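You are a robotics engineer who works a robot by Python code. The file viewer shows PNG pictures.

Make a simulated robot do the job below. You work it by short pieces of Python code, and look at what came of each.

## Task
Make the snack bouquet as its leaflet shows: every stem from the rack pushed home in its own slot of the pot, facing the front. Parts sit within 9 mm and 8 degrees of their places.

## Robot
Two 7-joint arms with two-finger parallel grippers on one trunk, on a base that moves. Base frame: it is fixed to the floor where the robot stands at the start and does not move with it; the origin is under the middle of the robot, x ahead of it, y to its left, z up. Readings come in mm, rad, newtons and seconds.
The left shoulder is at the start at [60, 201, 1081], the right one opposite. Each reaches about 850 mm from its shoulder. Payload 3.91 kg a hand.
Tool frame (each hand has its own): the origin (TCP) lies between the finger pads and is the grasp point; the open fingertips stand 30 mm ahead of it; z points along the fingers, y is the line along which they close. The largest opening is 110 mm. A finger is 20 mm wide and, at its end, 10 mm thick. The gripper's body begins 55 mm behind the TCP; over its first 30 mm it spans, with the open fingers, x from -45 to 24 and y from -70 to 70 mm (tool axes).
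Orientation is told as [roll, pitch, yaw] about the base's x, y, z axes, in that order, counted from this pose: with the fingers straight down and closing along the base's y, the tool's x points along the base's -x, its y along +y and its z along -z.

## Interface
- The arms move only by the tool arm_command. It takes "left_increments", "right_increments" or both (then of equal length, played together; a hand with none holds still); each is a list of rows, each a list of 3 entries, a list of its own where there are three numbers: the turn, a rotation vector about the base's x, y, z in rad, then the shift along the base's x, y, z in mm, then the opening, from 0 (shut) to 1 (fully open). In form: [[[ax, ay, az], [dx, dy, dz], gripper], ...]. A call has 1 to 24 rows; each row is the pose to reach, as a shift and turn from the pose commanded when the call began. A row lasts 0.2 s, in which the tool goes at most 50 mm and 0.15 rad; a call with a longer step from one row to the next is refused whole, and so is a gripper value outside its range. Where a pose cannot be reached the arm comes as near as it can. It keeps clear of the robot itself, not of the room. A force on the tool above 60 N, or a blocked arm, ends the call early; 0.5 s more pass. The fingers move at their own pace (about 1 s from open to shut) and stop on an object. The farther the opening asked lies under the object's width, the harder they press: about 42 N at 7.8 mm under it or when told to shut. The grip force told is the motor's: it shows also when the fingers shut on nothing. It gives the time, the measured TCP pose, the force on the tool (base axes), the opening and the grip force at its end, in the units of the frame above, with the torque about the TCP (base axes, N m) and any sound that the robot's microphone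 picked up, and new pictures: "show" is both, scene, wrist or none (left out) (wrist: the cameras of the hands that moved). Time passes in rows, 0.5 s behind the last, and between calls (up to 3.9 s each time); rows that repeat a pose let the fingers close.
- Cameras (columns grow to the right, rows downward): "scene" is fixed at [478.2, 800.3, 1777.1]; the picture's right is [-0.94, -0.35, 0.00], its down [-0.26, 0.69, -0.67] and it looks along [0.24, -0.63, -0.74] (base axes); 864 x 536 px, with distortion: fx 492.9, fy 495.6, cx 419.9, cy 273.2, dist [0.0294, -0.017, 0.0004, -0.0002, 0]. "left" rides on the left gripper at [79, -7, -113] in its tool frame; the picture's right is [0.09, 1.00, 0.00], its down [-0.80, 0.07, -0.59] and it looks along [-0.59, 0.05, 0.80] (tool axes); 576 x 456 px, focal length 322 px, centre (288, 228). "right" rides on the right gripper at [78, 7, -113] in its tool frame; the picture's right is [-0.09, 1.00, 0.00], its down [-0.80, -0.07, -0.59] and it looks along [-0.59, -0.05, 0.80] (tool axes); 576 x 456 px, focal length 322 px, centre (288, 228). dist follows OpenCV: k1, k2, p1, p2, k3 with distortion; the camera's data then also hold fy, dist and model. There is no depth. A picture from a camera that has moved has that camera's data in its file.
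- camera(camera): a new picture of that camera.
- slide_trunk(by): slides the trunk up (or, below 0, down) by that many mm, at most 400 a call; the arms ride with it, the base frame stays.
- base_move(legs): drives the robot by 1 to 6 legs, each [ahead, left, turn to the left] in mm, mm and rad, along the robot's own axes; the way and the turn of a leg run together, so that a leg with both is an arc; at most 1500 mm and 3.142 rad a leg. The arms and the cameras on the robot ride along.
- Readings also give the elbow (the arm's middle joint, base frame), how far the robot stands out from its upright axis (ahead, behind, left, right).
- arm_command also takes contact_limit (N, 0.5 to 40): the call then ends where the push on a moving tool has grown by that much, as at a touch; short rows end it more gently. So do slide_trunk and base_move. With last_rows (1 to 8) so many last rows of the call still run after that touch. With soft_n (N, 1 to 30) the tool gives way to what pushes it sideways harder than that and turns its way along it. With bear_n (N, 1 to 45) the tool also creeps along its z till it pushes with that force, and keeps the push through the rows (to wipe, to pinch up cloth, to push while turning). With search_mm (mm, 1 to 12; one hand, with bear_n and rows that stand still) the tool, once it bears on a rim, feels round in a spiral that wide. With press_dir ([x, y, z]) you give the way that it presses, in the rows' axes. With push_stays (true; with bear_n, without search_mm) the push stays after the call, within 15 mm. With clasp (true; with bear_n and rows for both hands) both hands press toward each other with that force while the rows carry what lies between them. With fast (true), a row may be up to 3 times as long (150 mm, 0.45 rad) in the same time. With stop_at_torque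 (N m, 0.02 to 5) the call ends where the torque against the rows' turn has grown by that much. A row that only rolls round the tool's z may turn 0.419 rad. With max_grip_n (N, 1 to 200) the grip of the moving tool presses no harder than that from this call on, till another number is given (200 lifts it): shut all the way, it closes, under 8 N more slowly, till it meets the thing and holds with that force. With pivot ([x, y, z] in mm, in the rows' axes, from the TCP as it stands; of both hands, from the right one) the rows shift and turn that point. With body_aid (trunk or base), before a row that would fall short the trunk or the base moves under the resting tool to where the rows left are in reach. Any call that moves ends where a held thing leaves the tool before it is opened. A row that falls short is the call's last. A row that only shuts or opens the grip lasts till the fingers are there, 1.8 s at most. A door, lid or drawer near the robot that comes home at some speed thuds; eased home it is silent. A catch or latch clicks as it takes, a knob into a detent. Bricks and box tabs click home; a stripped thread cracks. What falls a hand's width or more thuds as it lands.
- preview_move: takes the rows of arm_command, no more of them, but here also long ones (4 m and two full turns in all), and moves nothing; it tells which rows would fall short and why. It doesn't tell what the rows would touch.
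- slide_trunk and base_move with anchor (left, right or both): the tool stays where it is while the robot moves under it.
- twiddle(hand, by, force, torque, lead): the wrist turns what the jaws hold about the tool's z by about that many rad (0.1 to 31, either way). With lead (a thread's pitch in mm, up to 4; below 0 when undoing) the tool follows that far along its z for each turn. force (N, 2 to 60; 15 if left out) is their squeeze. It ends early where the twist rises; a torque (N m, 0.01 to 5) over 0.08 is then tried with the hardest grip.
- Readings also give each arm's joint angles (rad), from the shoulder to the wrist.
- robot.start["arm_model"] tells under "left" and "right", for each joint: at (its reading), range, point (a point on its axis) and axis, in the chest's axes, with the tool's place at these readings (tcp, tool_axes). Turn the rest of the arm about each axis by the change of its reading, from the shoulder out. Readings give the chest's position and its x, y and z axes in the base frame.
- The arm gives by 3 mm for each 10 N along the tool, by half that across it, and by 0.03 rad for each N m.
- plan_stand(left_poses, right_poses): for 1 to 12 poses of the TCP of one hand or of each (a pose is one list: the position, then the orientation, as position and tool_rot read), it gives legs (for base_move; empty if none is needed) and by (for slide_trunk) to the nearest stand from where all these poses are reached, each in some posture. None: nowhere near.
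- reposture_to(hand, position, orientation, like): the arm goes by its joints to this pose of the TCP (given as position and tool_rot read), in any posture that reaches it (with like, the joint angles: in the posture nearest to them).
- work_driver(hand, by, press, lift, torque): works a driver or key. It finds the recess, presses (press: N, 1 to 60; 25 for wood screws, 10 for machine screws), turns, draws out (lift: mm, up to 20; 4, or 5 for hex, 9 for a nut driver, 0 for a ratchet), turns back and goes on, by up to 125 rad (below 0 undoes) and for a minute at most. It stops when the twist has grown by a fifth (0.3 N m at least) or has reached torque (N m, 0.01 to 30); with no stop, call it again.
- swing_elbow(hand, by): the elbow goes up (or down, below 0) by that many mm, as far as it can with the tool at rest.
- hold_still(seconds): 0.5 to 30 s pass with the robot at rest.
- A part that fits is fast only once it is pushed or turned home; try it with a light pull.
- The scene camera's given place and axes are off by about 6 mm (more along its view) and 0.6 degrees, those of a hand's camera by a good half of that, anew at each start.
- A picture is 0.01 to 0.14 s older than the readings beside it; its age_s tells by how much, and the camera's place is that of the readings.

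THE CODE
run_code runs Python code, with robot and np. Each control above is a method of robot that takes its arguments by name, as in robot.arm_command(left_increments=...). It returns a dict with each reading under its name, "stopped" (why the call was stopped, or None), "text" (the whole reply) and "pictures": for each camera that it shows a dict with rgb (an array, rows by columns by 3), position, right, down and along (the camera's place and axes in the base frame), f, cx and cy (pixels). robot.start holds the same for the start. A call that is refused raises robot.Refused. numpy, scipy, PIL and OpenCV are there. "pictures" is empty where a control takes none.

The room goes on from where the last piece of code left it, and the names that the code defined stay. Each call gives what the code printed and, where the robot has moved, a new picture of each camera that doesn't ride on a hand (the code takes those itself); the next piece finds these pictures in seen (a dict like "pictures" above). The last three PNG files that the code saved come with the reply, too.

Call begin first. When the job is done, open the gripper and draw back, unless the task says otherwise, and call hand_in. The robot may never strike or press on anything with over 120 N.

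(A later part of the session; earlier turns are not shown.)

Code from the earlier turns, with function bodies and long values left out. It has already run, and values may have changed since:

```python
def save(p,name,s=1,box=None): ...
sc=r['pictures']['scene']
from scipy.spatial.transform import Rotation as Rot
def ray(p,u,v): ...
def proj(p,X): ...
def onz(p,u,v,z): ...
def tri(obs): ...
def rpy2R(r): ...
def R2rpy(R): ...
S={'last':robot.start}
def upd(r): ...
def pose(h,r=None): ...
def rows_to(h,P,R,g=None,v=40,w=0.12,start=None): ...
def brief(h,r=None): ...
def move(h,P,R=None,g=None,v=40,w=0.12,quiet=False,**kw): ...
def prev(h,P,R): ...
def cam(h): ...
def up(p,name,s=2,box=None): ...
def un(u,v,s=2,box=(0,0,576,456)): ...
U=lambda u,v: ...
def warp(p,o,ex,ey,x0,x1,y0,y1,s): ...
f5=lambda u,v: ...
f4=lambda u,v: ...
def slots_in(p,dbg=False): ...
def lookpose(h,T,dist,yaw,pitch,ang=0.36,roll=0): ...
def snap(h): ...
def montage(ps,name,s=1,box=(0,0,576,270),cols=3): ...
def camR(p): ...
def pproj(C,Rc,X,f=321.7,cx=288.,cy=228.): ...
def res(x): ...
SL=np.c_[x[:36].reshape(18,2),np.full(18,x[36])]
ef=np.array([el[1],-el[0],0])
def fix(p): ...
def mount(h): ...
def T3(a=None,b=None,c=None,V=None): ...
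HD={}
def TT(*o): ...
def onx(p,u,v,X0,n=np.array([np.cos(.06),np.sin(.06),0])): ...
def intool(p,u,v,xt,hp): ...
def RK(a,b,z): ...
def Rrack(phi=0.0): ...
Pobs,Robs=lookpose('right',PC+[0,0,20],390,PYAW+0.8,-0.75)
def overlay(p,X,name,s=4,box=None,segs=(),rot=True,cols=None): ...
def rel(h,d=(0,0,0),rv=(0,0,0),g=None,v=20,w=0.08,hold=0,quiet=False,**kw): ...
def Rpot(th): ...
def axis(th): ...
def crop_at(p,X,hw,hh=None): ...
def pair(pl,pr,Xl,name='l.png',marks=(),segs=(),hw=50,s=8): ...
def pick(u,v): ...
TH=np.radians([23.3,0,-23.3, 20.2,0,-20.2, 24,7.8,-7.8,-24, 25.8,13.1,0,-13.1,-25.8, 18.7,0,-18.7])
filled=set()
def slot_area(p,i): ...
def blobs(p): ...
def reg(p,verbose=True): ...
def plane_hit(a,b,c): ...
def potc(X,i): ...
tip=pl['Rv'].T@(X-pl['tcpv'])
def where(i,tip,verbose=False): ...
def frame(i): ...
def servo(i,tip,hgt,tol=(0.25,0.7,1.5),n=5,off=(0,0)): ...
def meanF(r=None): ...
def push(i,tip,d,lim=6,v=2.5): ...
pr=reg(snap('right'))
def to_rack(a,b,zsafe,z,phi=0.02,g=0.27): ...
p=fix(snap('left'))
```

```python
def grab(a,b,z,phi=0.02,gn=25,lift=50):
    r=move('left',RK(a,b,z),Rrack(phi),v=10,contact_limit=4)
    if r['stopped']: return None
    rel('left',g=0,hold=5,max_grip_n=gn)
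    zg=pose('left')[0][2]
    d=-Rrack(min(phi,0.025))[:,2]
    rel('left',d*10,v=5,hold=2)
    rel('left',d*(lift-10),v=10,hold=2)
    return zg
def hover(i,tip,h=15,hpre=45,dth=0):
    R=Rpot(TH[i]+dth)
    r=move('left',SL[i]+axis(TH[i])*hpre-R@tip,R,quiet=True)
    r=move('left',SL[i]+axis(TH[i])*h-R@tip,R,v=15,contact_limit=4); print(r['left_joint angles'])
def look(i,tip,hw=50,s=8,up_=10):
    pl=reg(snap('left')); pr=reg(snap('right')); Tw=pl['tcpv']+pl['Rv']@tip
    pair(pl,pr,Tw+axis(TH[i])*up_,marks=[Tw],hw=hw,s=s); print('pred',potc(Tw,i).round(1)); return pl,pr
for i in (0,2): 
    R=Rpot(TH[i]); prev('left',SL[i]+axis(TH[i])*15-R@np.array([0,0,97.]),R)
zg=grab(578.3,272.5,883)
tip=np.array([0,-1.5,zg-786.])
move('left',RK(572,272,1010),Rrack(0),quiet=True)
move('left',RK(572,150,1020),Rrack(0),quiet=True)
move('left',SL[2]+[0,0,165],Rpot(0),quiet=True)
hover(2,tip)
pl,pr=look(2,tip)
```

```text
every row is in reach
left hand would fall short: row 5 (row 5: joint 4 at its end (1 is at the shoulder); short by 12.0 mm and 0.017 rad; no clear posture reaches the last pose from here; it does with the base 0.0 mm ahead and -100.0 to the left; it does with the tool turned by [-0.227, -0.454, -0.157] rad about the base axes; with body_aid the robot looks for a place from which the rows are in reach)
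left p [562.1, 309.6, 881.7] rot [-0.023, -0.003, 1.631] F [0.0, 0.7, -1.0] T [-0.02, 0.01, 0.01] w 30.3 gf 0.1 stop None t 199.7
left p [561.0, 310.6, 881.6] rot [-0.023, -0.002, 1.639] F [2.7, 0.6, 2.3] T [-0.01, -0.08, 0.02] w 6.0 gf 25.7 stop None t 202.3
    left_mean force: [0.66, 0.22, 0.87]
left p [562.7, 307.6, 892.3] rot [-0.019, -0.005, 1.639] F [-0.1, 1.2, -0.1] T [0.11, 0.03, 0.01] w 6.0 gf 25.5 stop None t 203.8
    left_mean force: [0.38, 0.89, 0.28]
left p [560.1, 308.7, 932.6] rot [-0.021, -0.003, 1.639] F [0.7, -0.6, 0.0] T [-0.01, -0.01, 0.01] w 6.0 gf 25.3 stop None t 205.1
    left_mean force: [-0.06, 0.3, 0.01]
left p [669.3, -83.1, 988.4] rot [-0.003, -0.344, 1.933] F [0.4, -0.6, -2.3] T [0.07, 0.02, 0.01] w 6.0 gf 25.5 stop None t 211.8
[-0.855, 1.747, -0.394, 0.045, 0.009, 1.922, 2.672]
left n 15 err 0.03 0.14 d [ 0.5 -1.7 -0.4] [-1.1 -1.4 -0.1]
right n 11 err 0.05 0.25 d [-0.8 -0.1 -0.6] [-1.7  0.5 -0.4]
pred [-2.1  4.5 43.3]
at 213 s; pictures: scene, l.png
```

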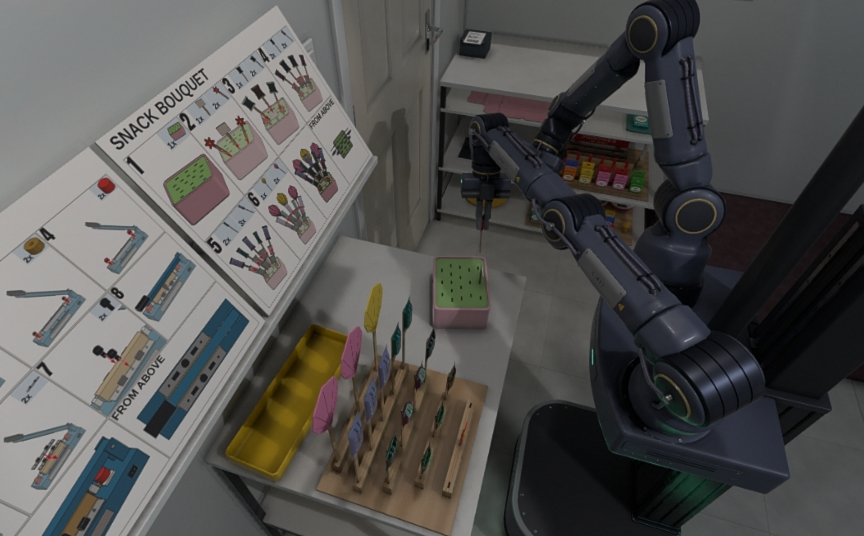

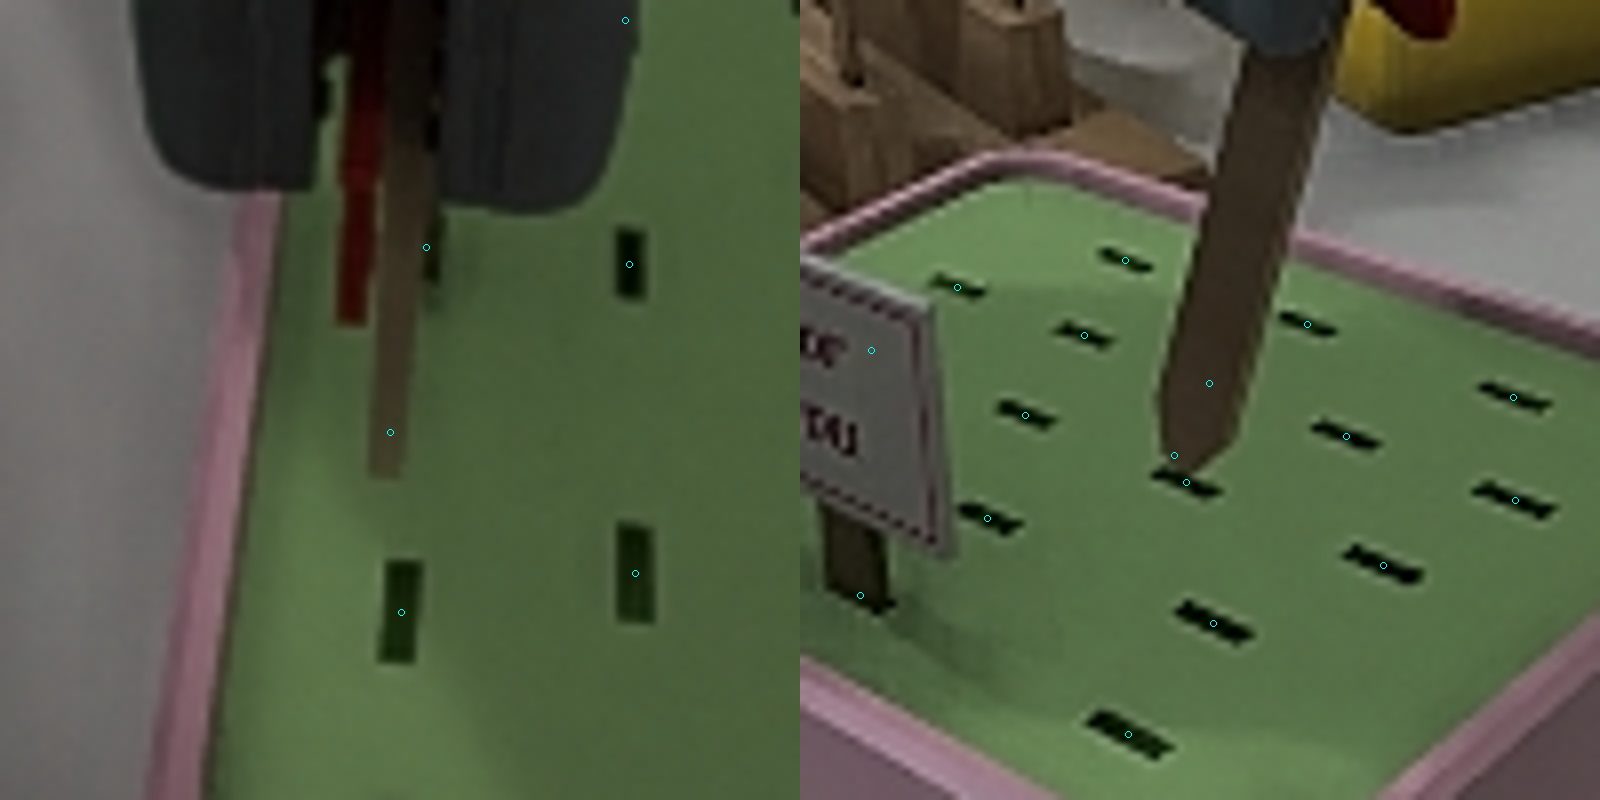

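```python
for nm,q,z in [('shelf leg',(439,221),0),('shelf leg',(640,262),0),('mat',(647,330),0),('mat',(655,215),0),('mat',(680,338),0),('door',(418,250),0)]: print(nm,onz(sc,*q,z).round())
def potpose(i,L,h):
    R=Rpot(TH[i]); return list(SL[i]+axis(TH[i])*(h+L))+list(R2rpy(R))
for i,L in [(2,97),(5,140),(8,205),(9,205),(13,265),(14,278),(17,315),(12,278),(16,315),(10,278),(15,315)]:
    r=robot.plan_stand(left_poses=[[float(v) for v in potpose(i,L,h)] for h in (40,-45)]); print(i,r['text'].replace('\n',' | '))
```

```text
shelf leg [ 1084. -1088.     0.]
shelf leg [   58. -1155.    -0.]
mat [  -1. -741.    0.]
mat [    9. -1544.    -0.]
mat [-136. -748.    0.]
door [1112. -844.    0.]
2 legs: [[0.0, -225.0, 0.0]] | by: 0.0
5 legs: [[0.0, -150.0, 0.0], [0.0, 0.0, -0.262]] | by: 0.0
8 legs: [[0.0, 0.0, -0.524]] | by: 0.0
9 legs: [[0.0, -300.0, 0.0], [0.0, 0.0, -0.262]] | by: 0.0
13 legs: [[0.0, -150.0, 0.0], [0.0, 0.0, -0.524]] | by: 0.0
14 legs: [[75.0, -450.0, 0.0]] | by: 0.0
17 legs: [[75.0, -450.0, 0.0]] | by: 0.0
12 legs: [[0.0, -75.0, 0.0], [0.0, 0.0, -0.262]] | by: 0.0
16 legs: [[0.0, -150.0, 0.0], [0.0, 0.0, -0.262]] | by: 0.0
10 legs: [] | by: 0.0
15 legs: [] | by: 0.0
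at 213 s; pictures: scene
```

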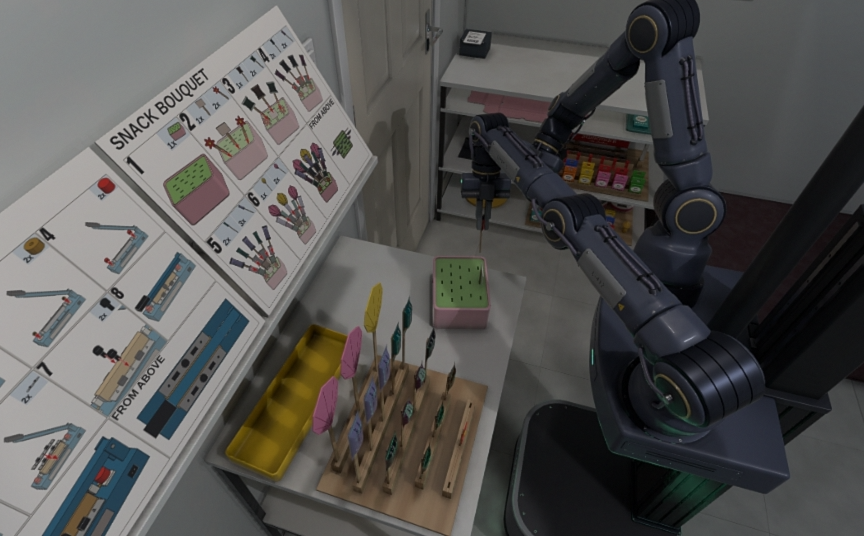

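```python
move('left',[620,60,1050],Rpot(0))
print(S['last']['left_joint angles'])
def stand(s):
    # s: place along the table's edge, 0 = first stand, negative = to the right
    x,y,hd=S['last']['robot x, y, heading']
    T=np.array([186.4,101.3])+s*np.array([-np.sin(.087),np.cos(.087)]); d=T-[x,y]
    c,s_=np.cos(hd),np.sin(hd)
    r=upd(robot.base_move(legs=[[float(c*d[0]+s_*d[1]),float(-s_*d[0]+c*d[1]),0.0]]))
    print('base',r['robot x, y, heading'],r['stopped'])
stand(-250)
move('left',SL[2]+[0,0,175],Rpot(0),quiet=True)
prev('right',Pobs,Robs)
move('right',Pobs,Robs)
hover(2,tip)
pl,pr=look(2,tip)
```

```text
left p [618.0, 60.7, 1049.9] rot [-0.005, 0.004, 1.932] F [0.6, 0.6, -0.4] T [0.0, 0.0, -0.02] w 6.0 gf 25.2 stop None t 215.3
[-0.956, 0.86, -0.41, 1.51, 0.033, 1.026, 2.47]
base [206.0, -142.7, 0.088] None
every row is in reach
right p [601.9, -175.1, 1020.8] rot [0.006, -0.751, 1.161] F [0.1, -0.5, -0.2] T [0.01, 0.02, 0.01] w 110.1 gf 0.1 stop None t 221.4
left p [669.4, -82.3, 959.0] rot [0.002, -0.412, 1.928] F [0.5, 0.2, 1.1] T [-0.01, 0.02, 0.04] w 6.0 gf 25.4 stop None t 224.9
[-0.85, 1.152, -0.532, 1.382, -0.105, 1.168, 2.414]
left n 14 err 0.03 0.07 d [-0.6 -1.1 -0.2] [-0.1 -1.4  0.3]
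right n 8 err 0.03 0.07 d [-0.5  0.   0. ] [ 0.3 -0.7 -1.9]
pred [-2.2  0.1 14.9]
at 226 s; pictures: scene, l.png
```

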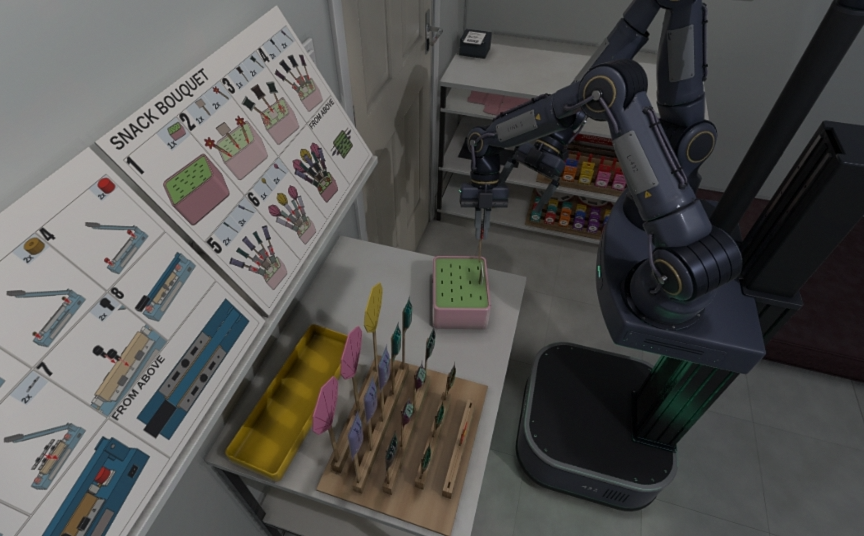

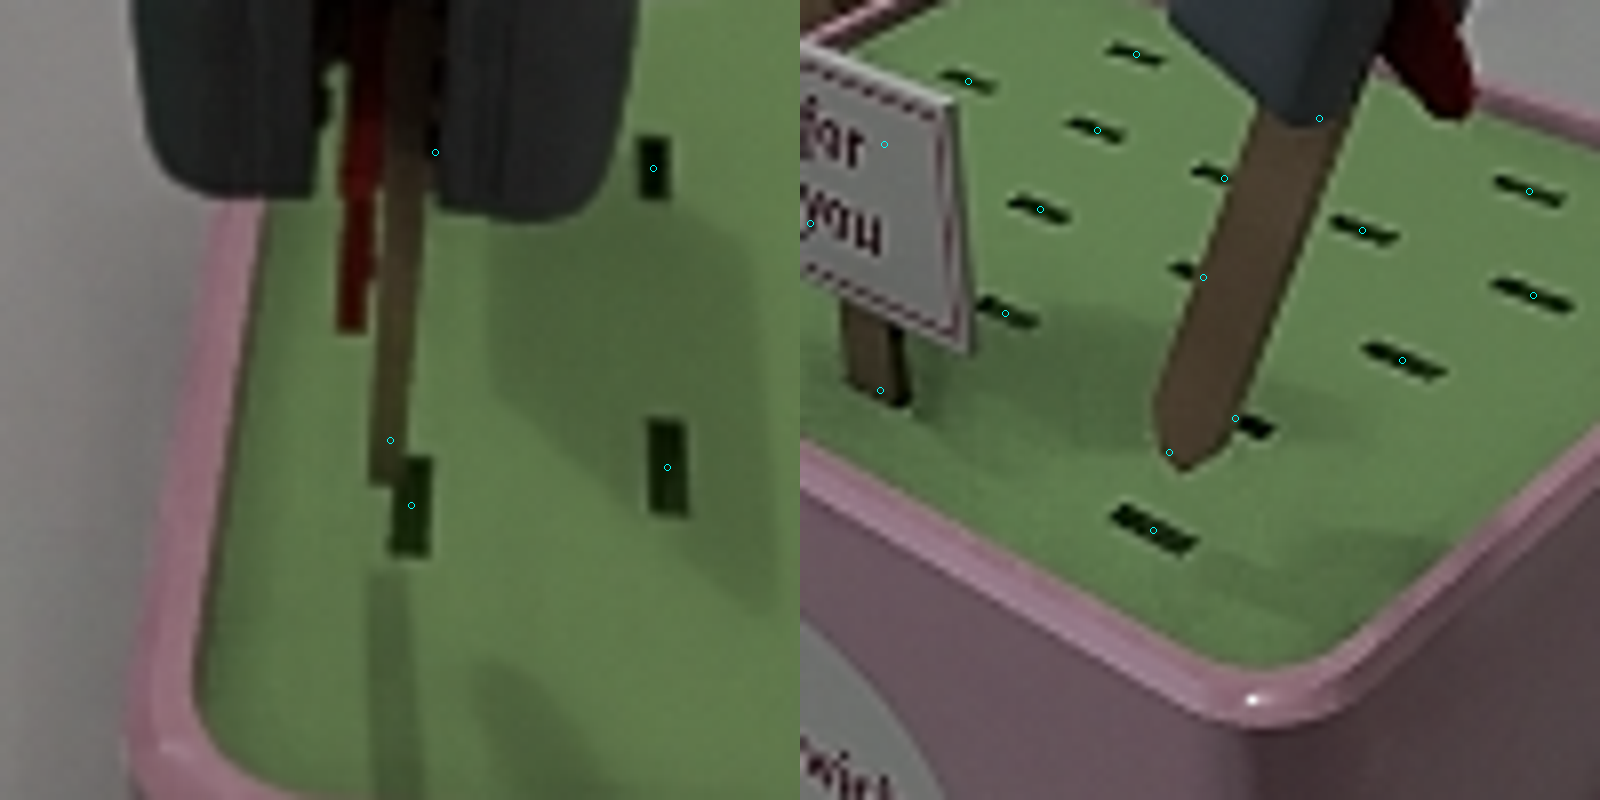

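```python
def measure(i,l1,l2,rt,ru):
    pl,pr=S['pics']
    X=plane_hit(pick(*l1),pick(*l2),pick(*rt)); X2=plane_hit(pick(*l1),pick(*l2),pick(*ru))
    d=(X2-X)/np.linalg.norm(X2-X); t=pl['Rv'].T@(X-pl['tcpv']); dt=pl['Rv'].T@d
    print('tip rel slot',potc(X,i).round(2),'tip tool',t.round(2),'dir in slot frame (deg back,left)',np.degrees(frame(i).T@d)[:2].round(2),'dir tool',dt.round(3),'tip px check',((proj(pl,X)[0]-pick(*l2)[1:])).round(1))
    return t,dt
def align(i,tip,dt,tol=0.006):
    for k in range(2):
        where(i,tip); Rv=S['pl']['Rv']; d=Rv@dt
        rv=np.cross(d,axis(TH[i])); ny=Rot.from_rotvec(rv).as_matrix()@Rv@np.array([0,-1,0.])
        rv=rv+axis(TH[i])*(np.cross(ny,ef)@axis(TH[i]))
        print('  turn',np.degrees(frame(i).T@rv).round(2))
        if np.linalg.norm(rv)<tol: break
        rel('left',rv=rv,pivot=(Rv@tip).tolist(),w=0.04,quiet=True)
def insert(i,tip,steps=(8,9,9,9,8),lim=7):
    for d in steps:
        e,F,st=push(i,tip,d,lim=lim,v=3)
        if st or F[2]>5: return False
        c=np.array([F[0],F[1],0])*0.3*(np.abs([F[0],F[1],0])>1.2)
        if c.any(): rel('left',frame(i)@np.clip(c,-1.5,1.5),quiet=True)
    return True
def seat(i,tip,Fm=9):
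    for k in range(6):
        e,F,st=push(i,tip,3,lim=20,v=1.5)
        if st or F[2]>Fm: break
    return e,F
tip,dt=measure(2,(403,210),(387,480),(1183,470),(1292,150))
align(2,tip,dt); servo(2,tip,3)
ok=insert(2,tip)
if ok: seat(2,tip)
pl,pr=look(2,tip,up_=55)
```

```text
tip rel slot [-2.22 -2.33 14.5 ] tip tool [ 2.44 -1.44 96.  ] dir in slot frame (deg back,left) [0.34 0.27] dir tool [-0.009 -0.005 -1.   ] tip px check [-0.1  1.2]
  turn [ 0.29 -0.33  0.11]
  turn [ 0.33 -0.28  0.13]
  err [-1.27 -2.13 12.33]
  err [-0.78  0.88  0.54]
  err [ 0.02 -0.7  -0.67]
  pos [ 0.3 -0.1 -5.9] F(back,left,up) [ 0.  -0.   0.1] T [-0.01 -0.01  0.02] w 6.0 None []
  pos [  0.7  -0.2 -14.1] F(back,left,up) [ 0.2 -0.5 -0.3] T [-0.03  0.07  0.01] w 6.0 None []
  pos [  0.7  -0.2 -23.4] F(back,left,up) [-1.6 -1.2  0.4] T [-0.05  0.15  0.01] w 6.0 None []
  pos [  0.6  -0.6 -32.6] F(back,left,up) [ 0.1 -0.   0.2] T [0.01 0.03 0.01] w 6.0 None []
  pos [  0.4  -0.4 -39.2] F(back,left,up) [0.1 0.1 0.4] T [ 0.01 -0.02  0.01] w 6.0 None []
  pos [  0.5  -0.2 -43.3] F(back,left,up) [-0.1 -0.1 -0. ] T [-0.04  0.05  0.05] w 6.0 None []
  pos [  0.4  -0.2 -46.5] F(back,left,up) [-0.9  1.6  0.7] T [ 0.06  0.04 -0.02] w 6.0 None []
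  pos [  0.4  -0.2 -48.8] F(back,left,up) [-1.9  3.9  3.5] T [ 0.08  0.09 -0.03] w 6.0 None []
  pos [  0.5  -0.3 -50.5] F(back,left,up) [-0.8  4.3  3.7] T [0.06 0.05 0.  ] w 6.0 None []
  pos [  0.5  -0.2 -54.1] F(back,left,up) [-0.5  3.1  3.4] T [-0.02  0.04  0.06] w 6.0 None []
  pos [  0.5  -0.3 -54.3] F(back,left,up) [-1.3  5.8 10.7] T [ 0.08  0.08 -0.  ] w 6.0 None []
left n 13 err 0.03 0.1 d [-0.5 -0.9 -0.3] [ 0.5  0.6 -0.5]
right n 4 err 0.04 0.13 d [-0.1 -0.   0.1] [ 0.2  0.2 -1.2]
pred [  0.5  -0.3 -54.3]
at 248 s; pictures: scene, l.png
```

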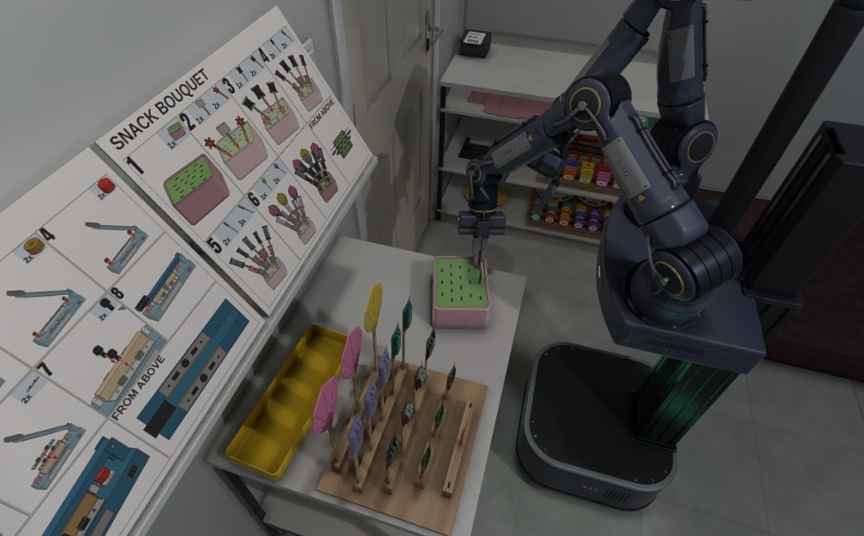

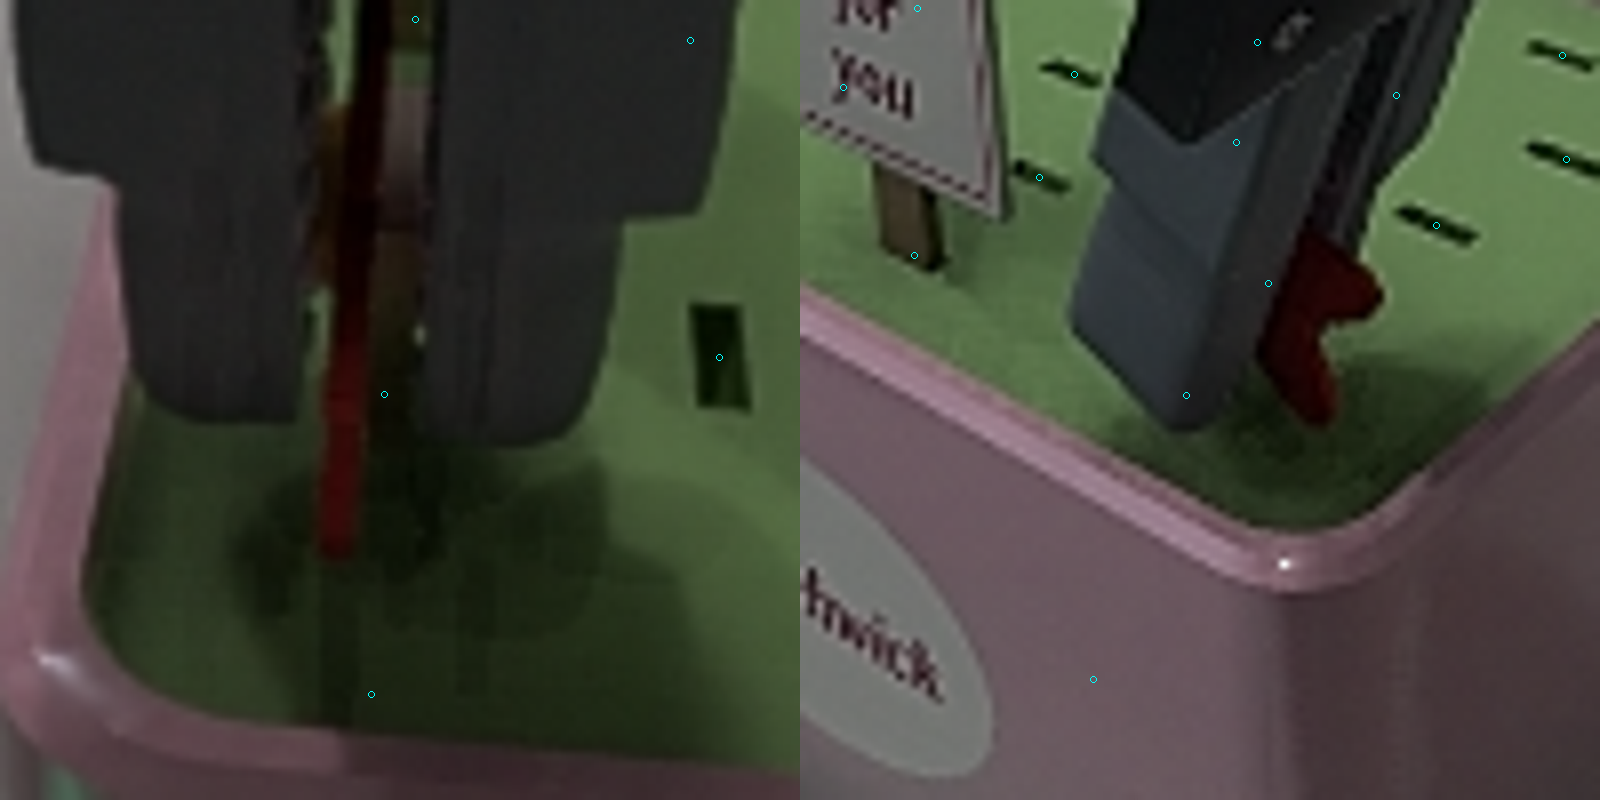

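```python
def release(i,wd,back=90,un_=None):
    F=frame(i).T@meanF()
    if F[2]>3: rel('left',axis(TH[i])*min(F[2]*0.3,5),quiet=True)
    rel('left',g=wd/110,hold=3)
    filled.add(i)
    r=rel('left',axis(TH[i])*40,v=8,contact_limit=4,quiet=True)
    if not r['stopped']: rel('left',axis(TH[i])*(back-40),v=25)
release(2,15)
pr=reg(snap('right')); overlay(pr,[],'r.png',5,(180,40,440,220))
move('left',RK(578,120,1030),Rrack(0),quiet=True)
to_rack(578.3,358,1010,935)
p=fix(snap('left'))
overlay(p,[RK(577.5,358,890),RK(577.5,358,868),RK(581.5,358,818)]+[RK(577.5,358+s_*20,868+z_) for s_ in(-1,1) for z_ in(-11.5,11.5)],'l.png',5,(180,60,440,250))
```

```text
left p [661.0, -55.4, 896.4] rot [-0.007, -0.419, 1.931] F [0.3, -0.1, -0.9] T [0.02, 0.01, 0.0] w 14.8 gf 0.1 stop None t 250.6
    left_mean force: [0.2, 0.13, 0.06]
left p [674.7, -88.1, 978.5] rot [-0.007, -0.419, 1.931] F [0.1, -0.6, 0.6] T [-0.02, 0.0, 0.0] w 14.8 gf 0.1 stop None t 253.6
right n 10 err 0.04 0.14 d [-0.3 -0.1  0.1] [ 0.4 -0.2 -1.8]
left p [556.2, 394.1, 934.7] rot [-0.02, 0.004, 1.629] F [-0.4, -1.2, 0.5] T [0.01, -0.02, 0.0] w 30.1 gf 0.0 stop None t 259.5
at 260 s; pictures: scene, r.png, l.png
```

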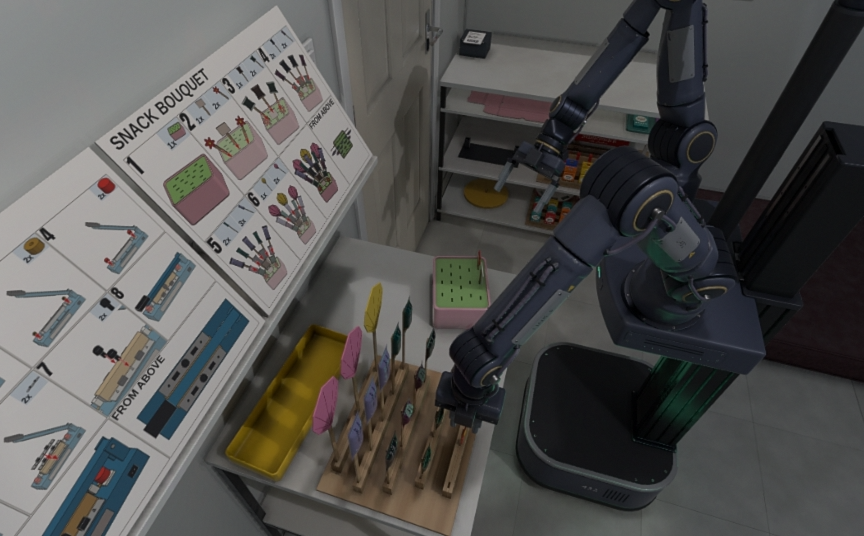

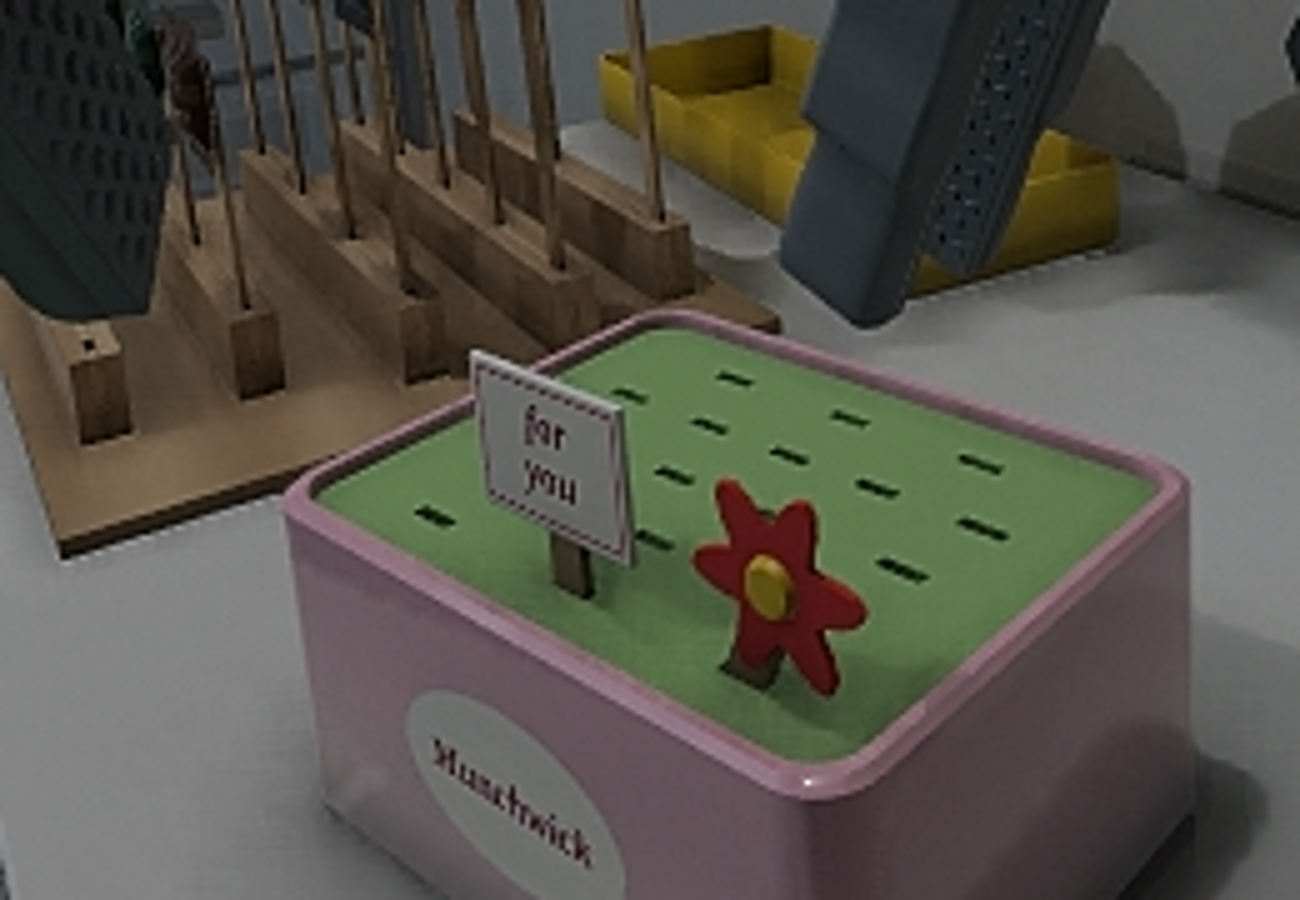

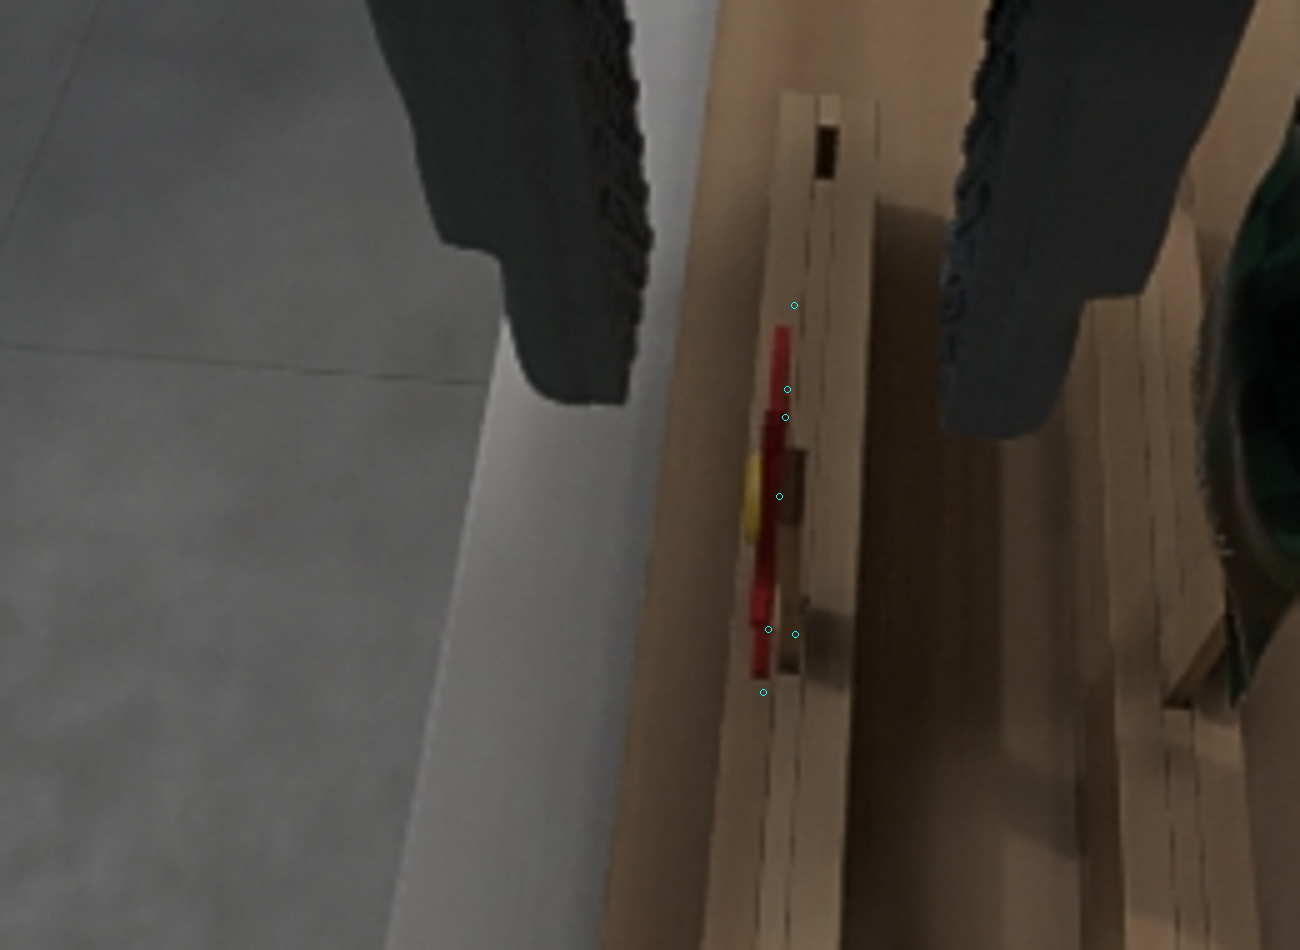

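```python
zg=grab(577.8,357.5,884)
tip=np.array([0,-1.5,zg-786.])
move('left',RK(572,358,1010),Rrack(0),quiet=True)
move('left',RK(572,150,1030),Rrack(0),quiet=True)
hover(0,tip,hpre=70)
pl,pr=look(0,tip)
```

```text
left p [553.6, 393.0, 884.5] rot [-0.028, -0.001, 1.638] F [-0.1, -0.4, -0.3] T [-0.01, 0.0, 0.03] w 30.1 gf 0.1 stop None t 262.5
left p [554.6, 392.8, 883.1] rot [-0.027, -0.003, 1.637] F [2.2, 0.1, 0.3] T [0.01, -0.16, -0.03] w 6.1 gf 25.4 stop None t 265.1
    left_mean force: [1.47, 0.05, -0.03]
left p [555.3, 394.1, 895.3] rot [-0.027, -0.003, 1.637] F [2.9, -0.7, -1.8] T [-0.04, -0.18, -0.01] w 6.0 gf 25.2 stop None t 266.0
    left_mean force: [2.49, -0.33, -0.85]
left p [552.8, 392.2, 933.5] rot [-0.025, -0.004, 1.637] F [0.2, 0.4, -0.5] T [-0.01, -0.03, -0.01] w 6.0 gf 25.6 stop None t 267.3
    left_mean force: [-0.52, -0.19, 0.0]
left p [605.5, 90.0, 961.5] rot [0.002, 0.413, 1.935] F [0.2, 0.9, -0.7] T [-0.03, 0.03, 0.02] w 6.0 gf 25.4 stop None t 274.4
[-0.093, 0.532, -0.342, 2.035, 0.469, 0.552, 1.232]
left n 9 err 0.04 0.1 d [ 0.7 -0.6 -0.3] [-1.8 -1.6 -0.6]
right n 10 err 0.05 0.12 d [-0.8 -0.5 -0.5] [ 0.1  1.6 -0. ]
pred [-1.8 -2.1 15.9]
at 275 s; pictures: scene, l.png
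```

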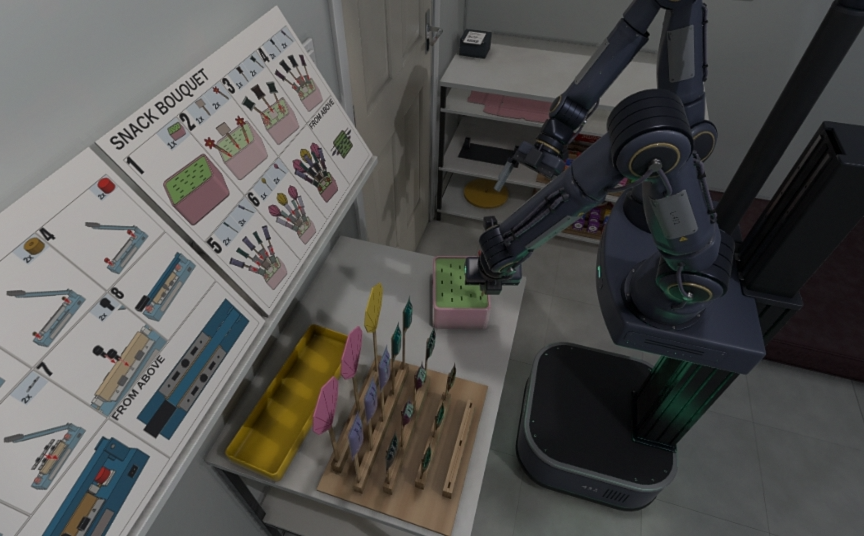

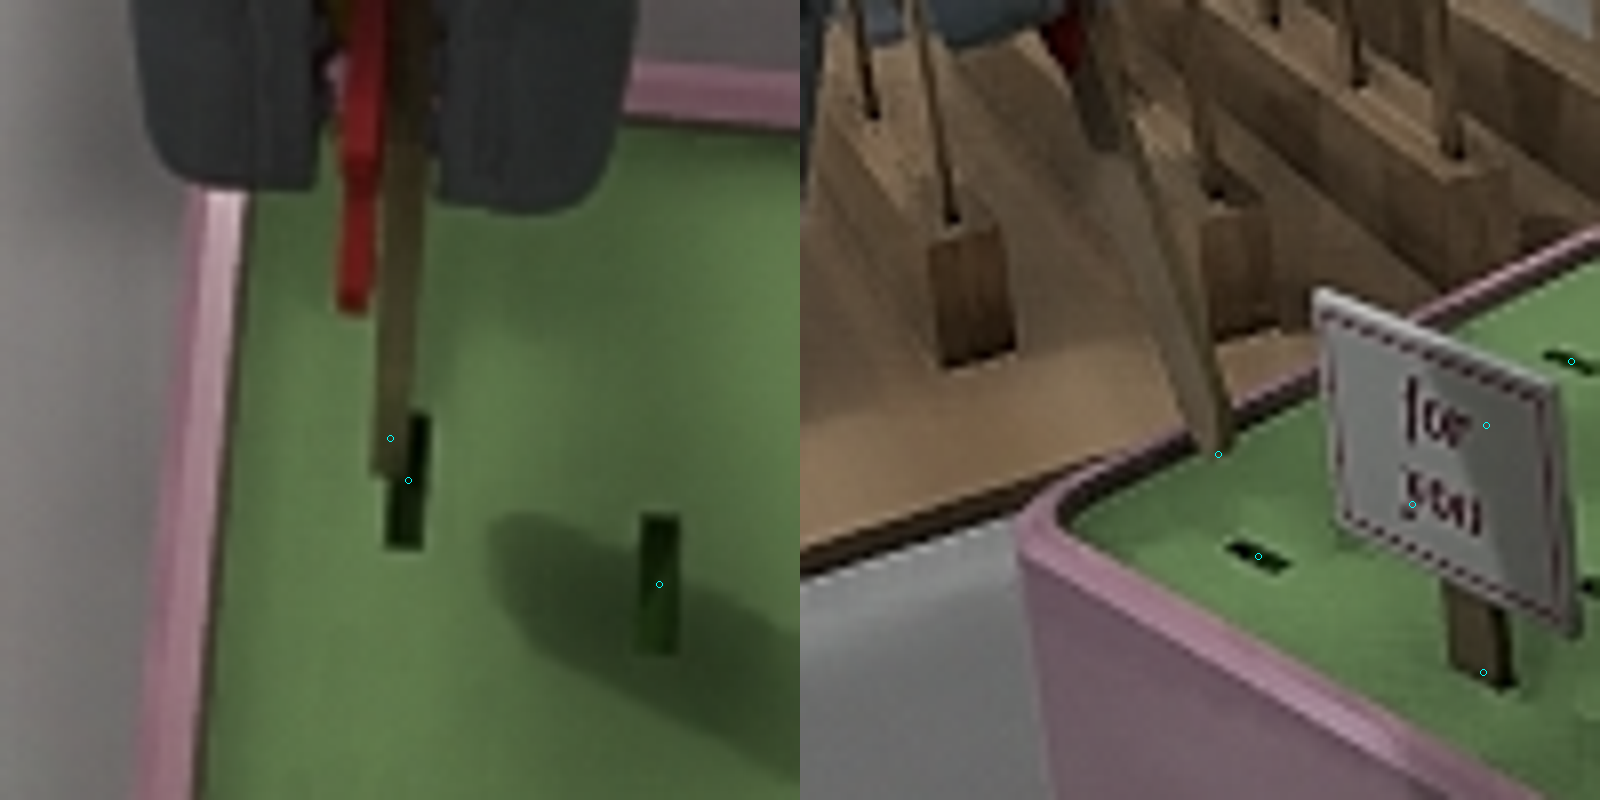

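```python
tip,dt=measure(0,(404,210),(390,474),(1222,456),(1117,150))
align(0,tip,dt,tol=0.01); servo(0,tip,3)
ok=insert(0,tip,steps=(8,9,9,9,9,7))
if ok: seat(0,tip)
pl,pr=look(0,tip,up_=55)
```

```text
tip rel slot [-1.65 -2.56 15.6 ] tip tool [ 0.48 -1.65 97.41] dir in slot frame (deg back,left) [ 0.09 -0.25] dir tool [ 0.011 -0.003 -1.   ] tip px check [-0.2  3.5]
  turn [-0.23 -0.08 -0.2 ]
  err [-1.59 -2.54 12.61]
  err [ 0.95  0.79 -2.  ]
  err [-0.7  -0.52  0.89]
  err [-0.77 -0.1  -0.45]
  err [0.21 0.58 0.55]
  pos [ 0.2  0.7 -4.7] F(back,left,up) [ 0.4 -0.1 -0.3] T [-0.04  0.   -0.02] w 6.0 None []
  pos [  0.5  -0.4 -14.4] F(back,left,up) [-0.3 -0.3 -0.1] T [-0.04 -0.01  0.01] w 6.0 None []
  pos [ -0.3   0.6 -22.9] F(back,left,up) [ 0.  -0.9  0.1] T [-0.07  0.03 -0.01] w 6.0 None []
  pos [  0.4   0.8 -31.8] F(back,left,up) [ 0.5 -1.2  0.1] T [-0.06  0.    0.  ] w 6.0 None []
  pos [  0.1   0.7 -41.1] F(back,left,up) [ 0.2 -1.6  0.6] T [-0.09  0.02  0.02] w 6.0 None []
  pos [  0.2   0.5 -46.9] F(back,left,up) [-2.8  0.4  0.3] T [ 0.01  0.11 -0.02] w 6.0 None []
  pos [  0.2   0.1 -50.8] F(back,left,up) [-0.1 -0.3 -0.3] T [-0.04  0.03  0.02] w 6.0 None []
  pos [  0.1   0.7 -53.3] F(back,left,up) [ 0.1 -0.5  0.8] T [-0.02  0.01 -0.02] w 6.0 None []
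  pos [  0.1   0.6 -53.2] F(back,left,up) [-0.7 -0.8  8.6] T [-0.02  0.04  0.02] w 6.0 None []
  pos [  0.2   0.6 -53.3] F(back,left,up) [-2.1 -2.  17.6] T [-0.04  0.07 -0.  ] w 6.0 None []
left n 8 err 0.05 0.11 d [ 1.2 -0.4 -0.1] [-1.9 -0.3  1.2]
right n 9 err 0.05 0.15 d [-0.8 -0.4 -0.5] [0.2 1.6 0. ]
pred [  0.2   0.5 -53.3]
at 299 s; pictures: scene, l.png
```

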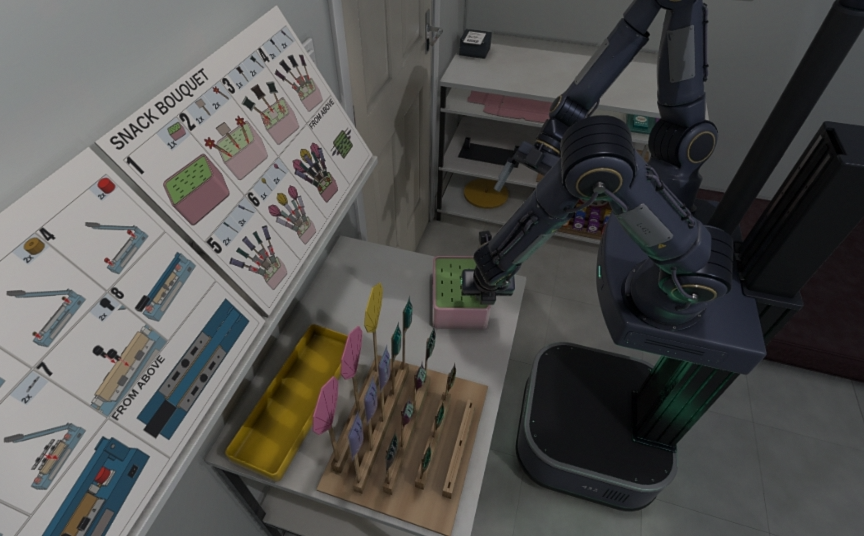

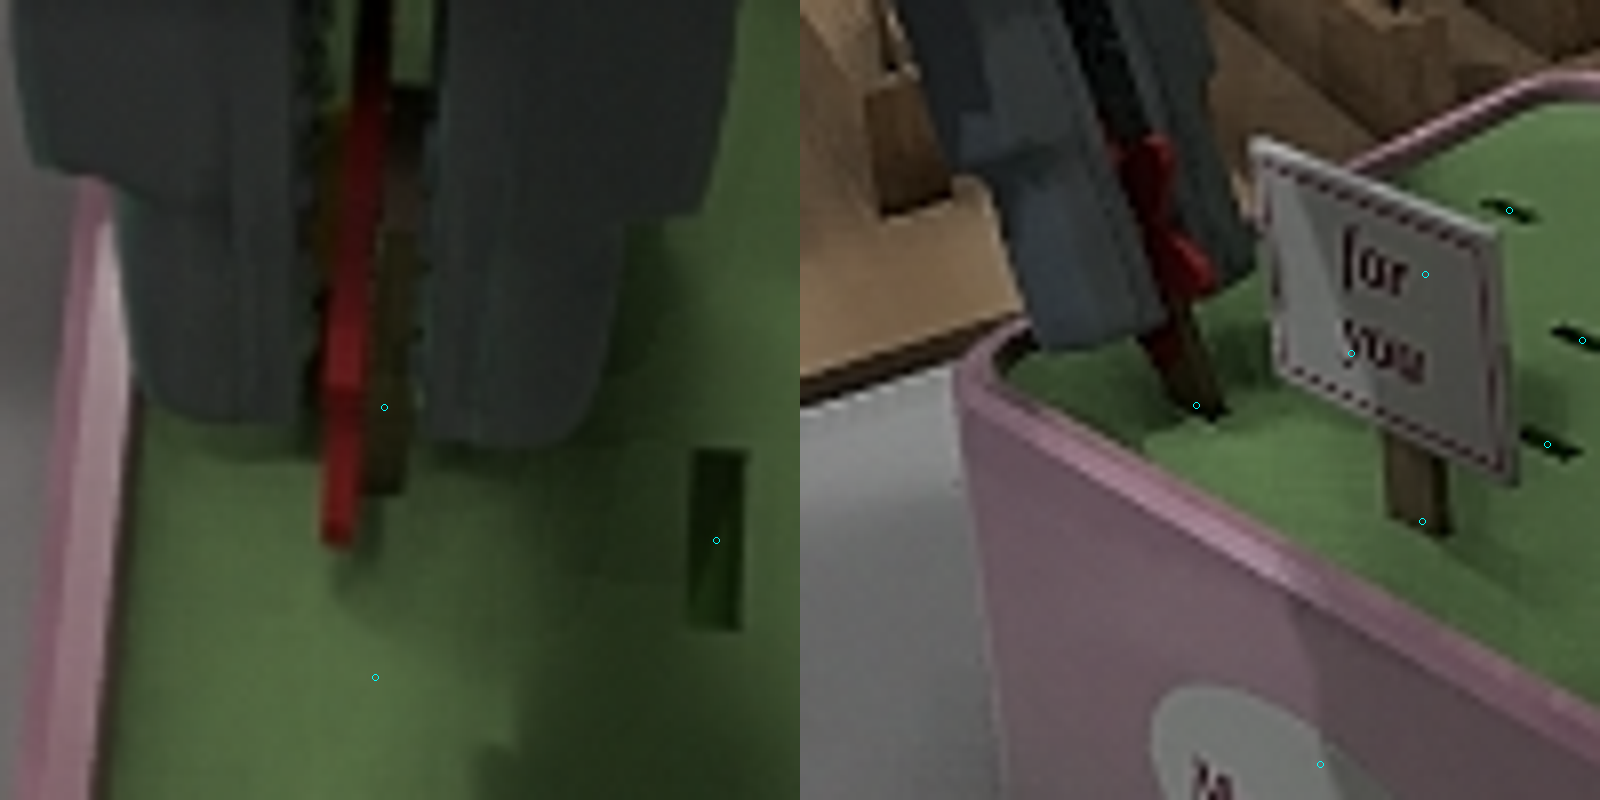

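```python
release(0,15)
pr=reg(snap('right')); overlay(pr,[],'r.png',5,(180,40,440,220))
move('left',RK(600,130,1060),Rrack(0.1),quiet=True)
move('left',RK(618,272,1040),Rrack(0.17),g=32/110)
move('left',RK(622,272,975),Rrack(0.17),v=15,contact_limit=3)
p=fix(snap('left'))
overlay(p,list(HD['br'])+list(HD['g2'])+[RK(636.5,272.5,818)]+list(HD['d2'])+list(HD['p2']),'l.png',4,(120,40,460,270))
```

```text
left p [614.6, 68.4, 897.3] rot [0.006, 0.406, 1.936] F [0.2, 0.1, -0.3] T [0.01, -0.02, 0.0] w 14.7 gf 0.1 stop None t 300.6
    left_mean force: [-0.1, -0.21, 0.12]
left p [602.2, 100.8, 979.7] rot [0.007, 0.406, 1.936] F [-0.9, 0.5, 0.3] T [0.0, -0.02, 0.02] w 14.7 gf 0.0 stop None t 304.5
right n 9 err 0.05 0.14 d [-0.8 -0.4 -0.4] [ 0.1  2.  -0.2]
left p [600.3, 311.0, 1037.5] rot [-0.169, 0.005, 1.632] F [0.0, -0.6, 0.0] T [-0.01, 0.05, -0.02] w 31.6 gf 0.1 stop None t 307.8
left p [602.9, 309.5, 977.1] rot [-0.169, 0.005, 1.632] F [0.0, 0.5, -0.4] T [-0.03, 0.02, -0.02] w 31.6 gf 0.1 stop None t 310.7
at 311 s; pictures: scene, r.png, l.png
```

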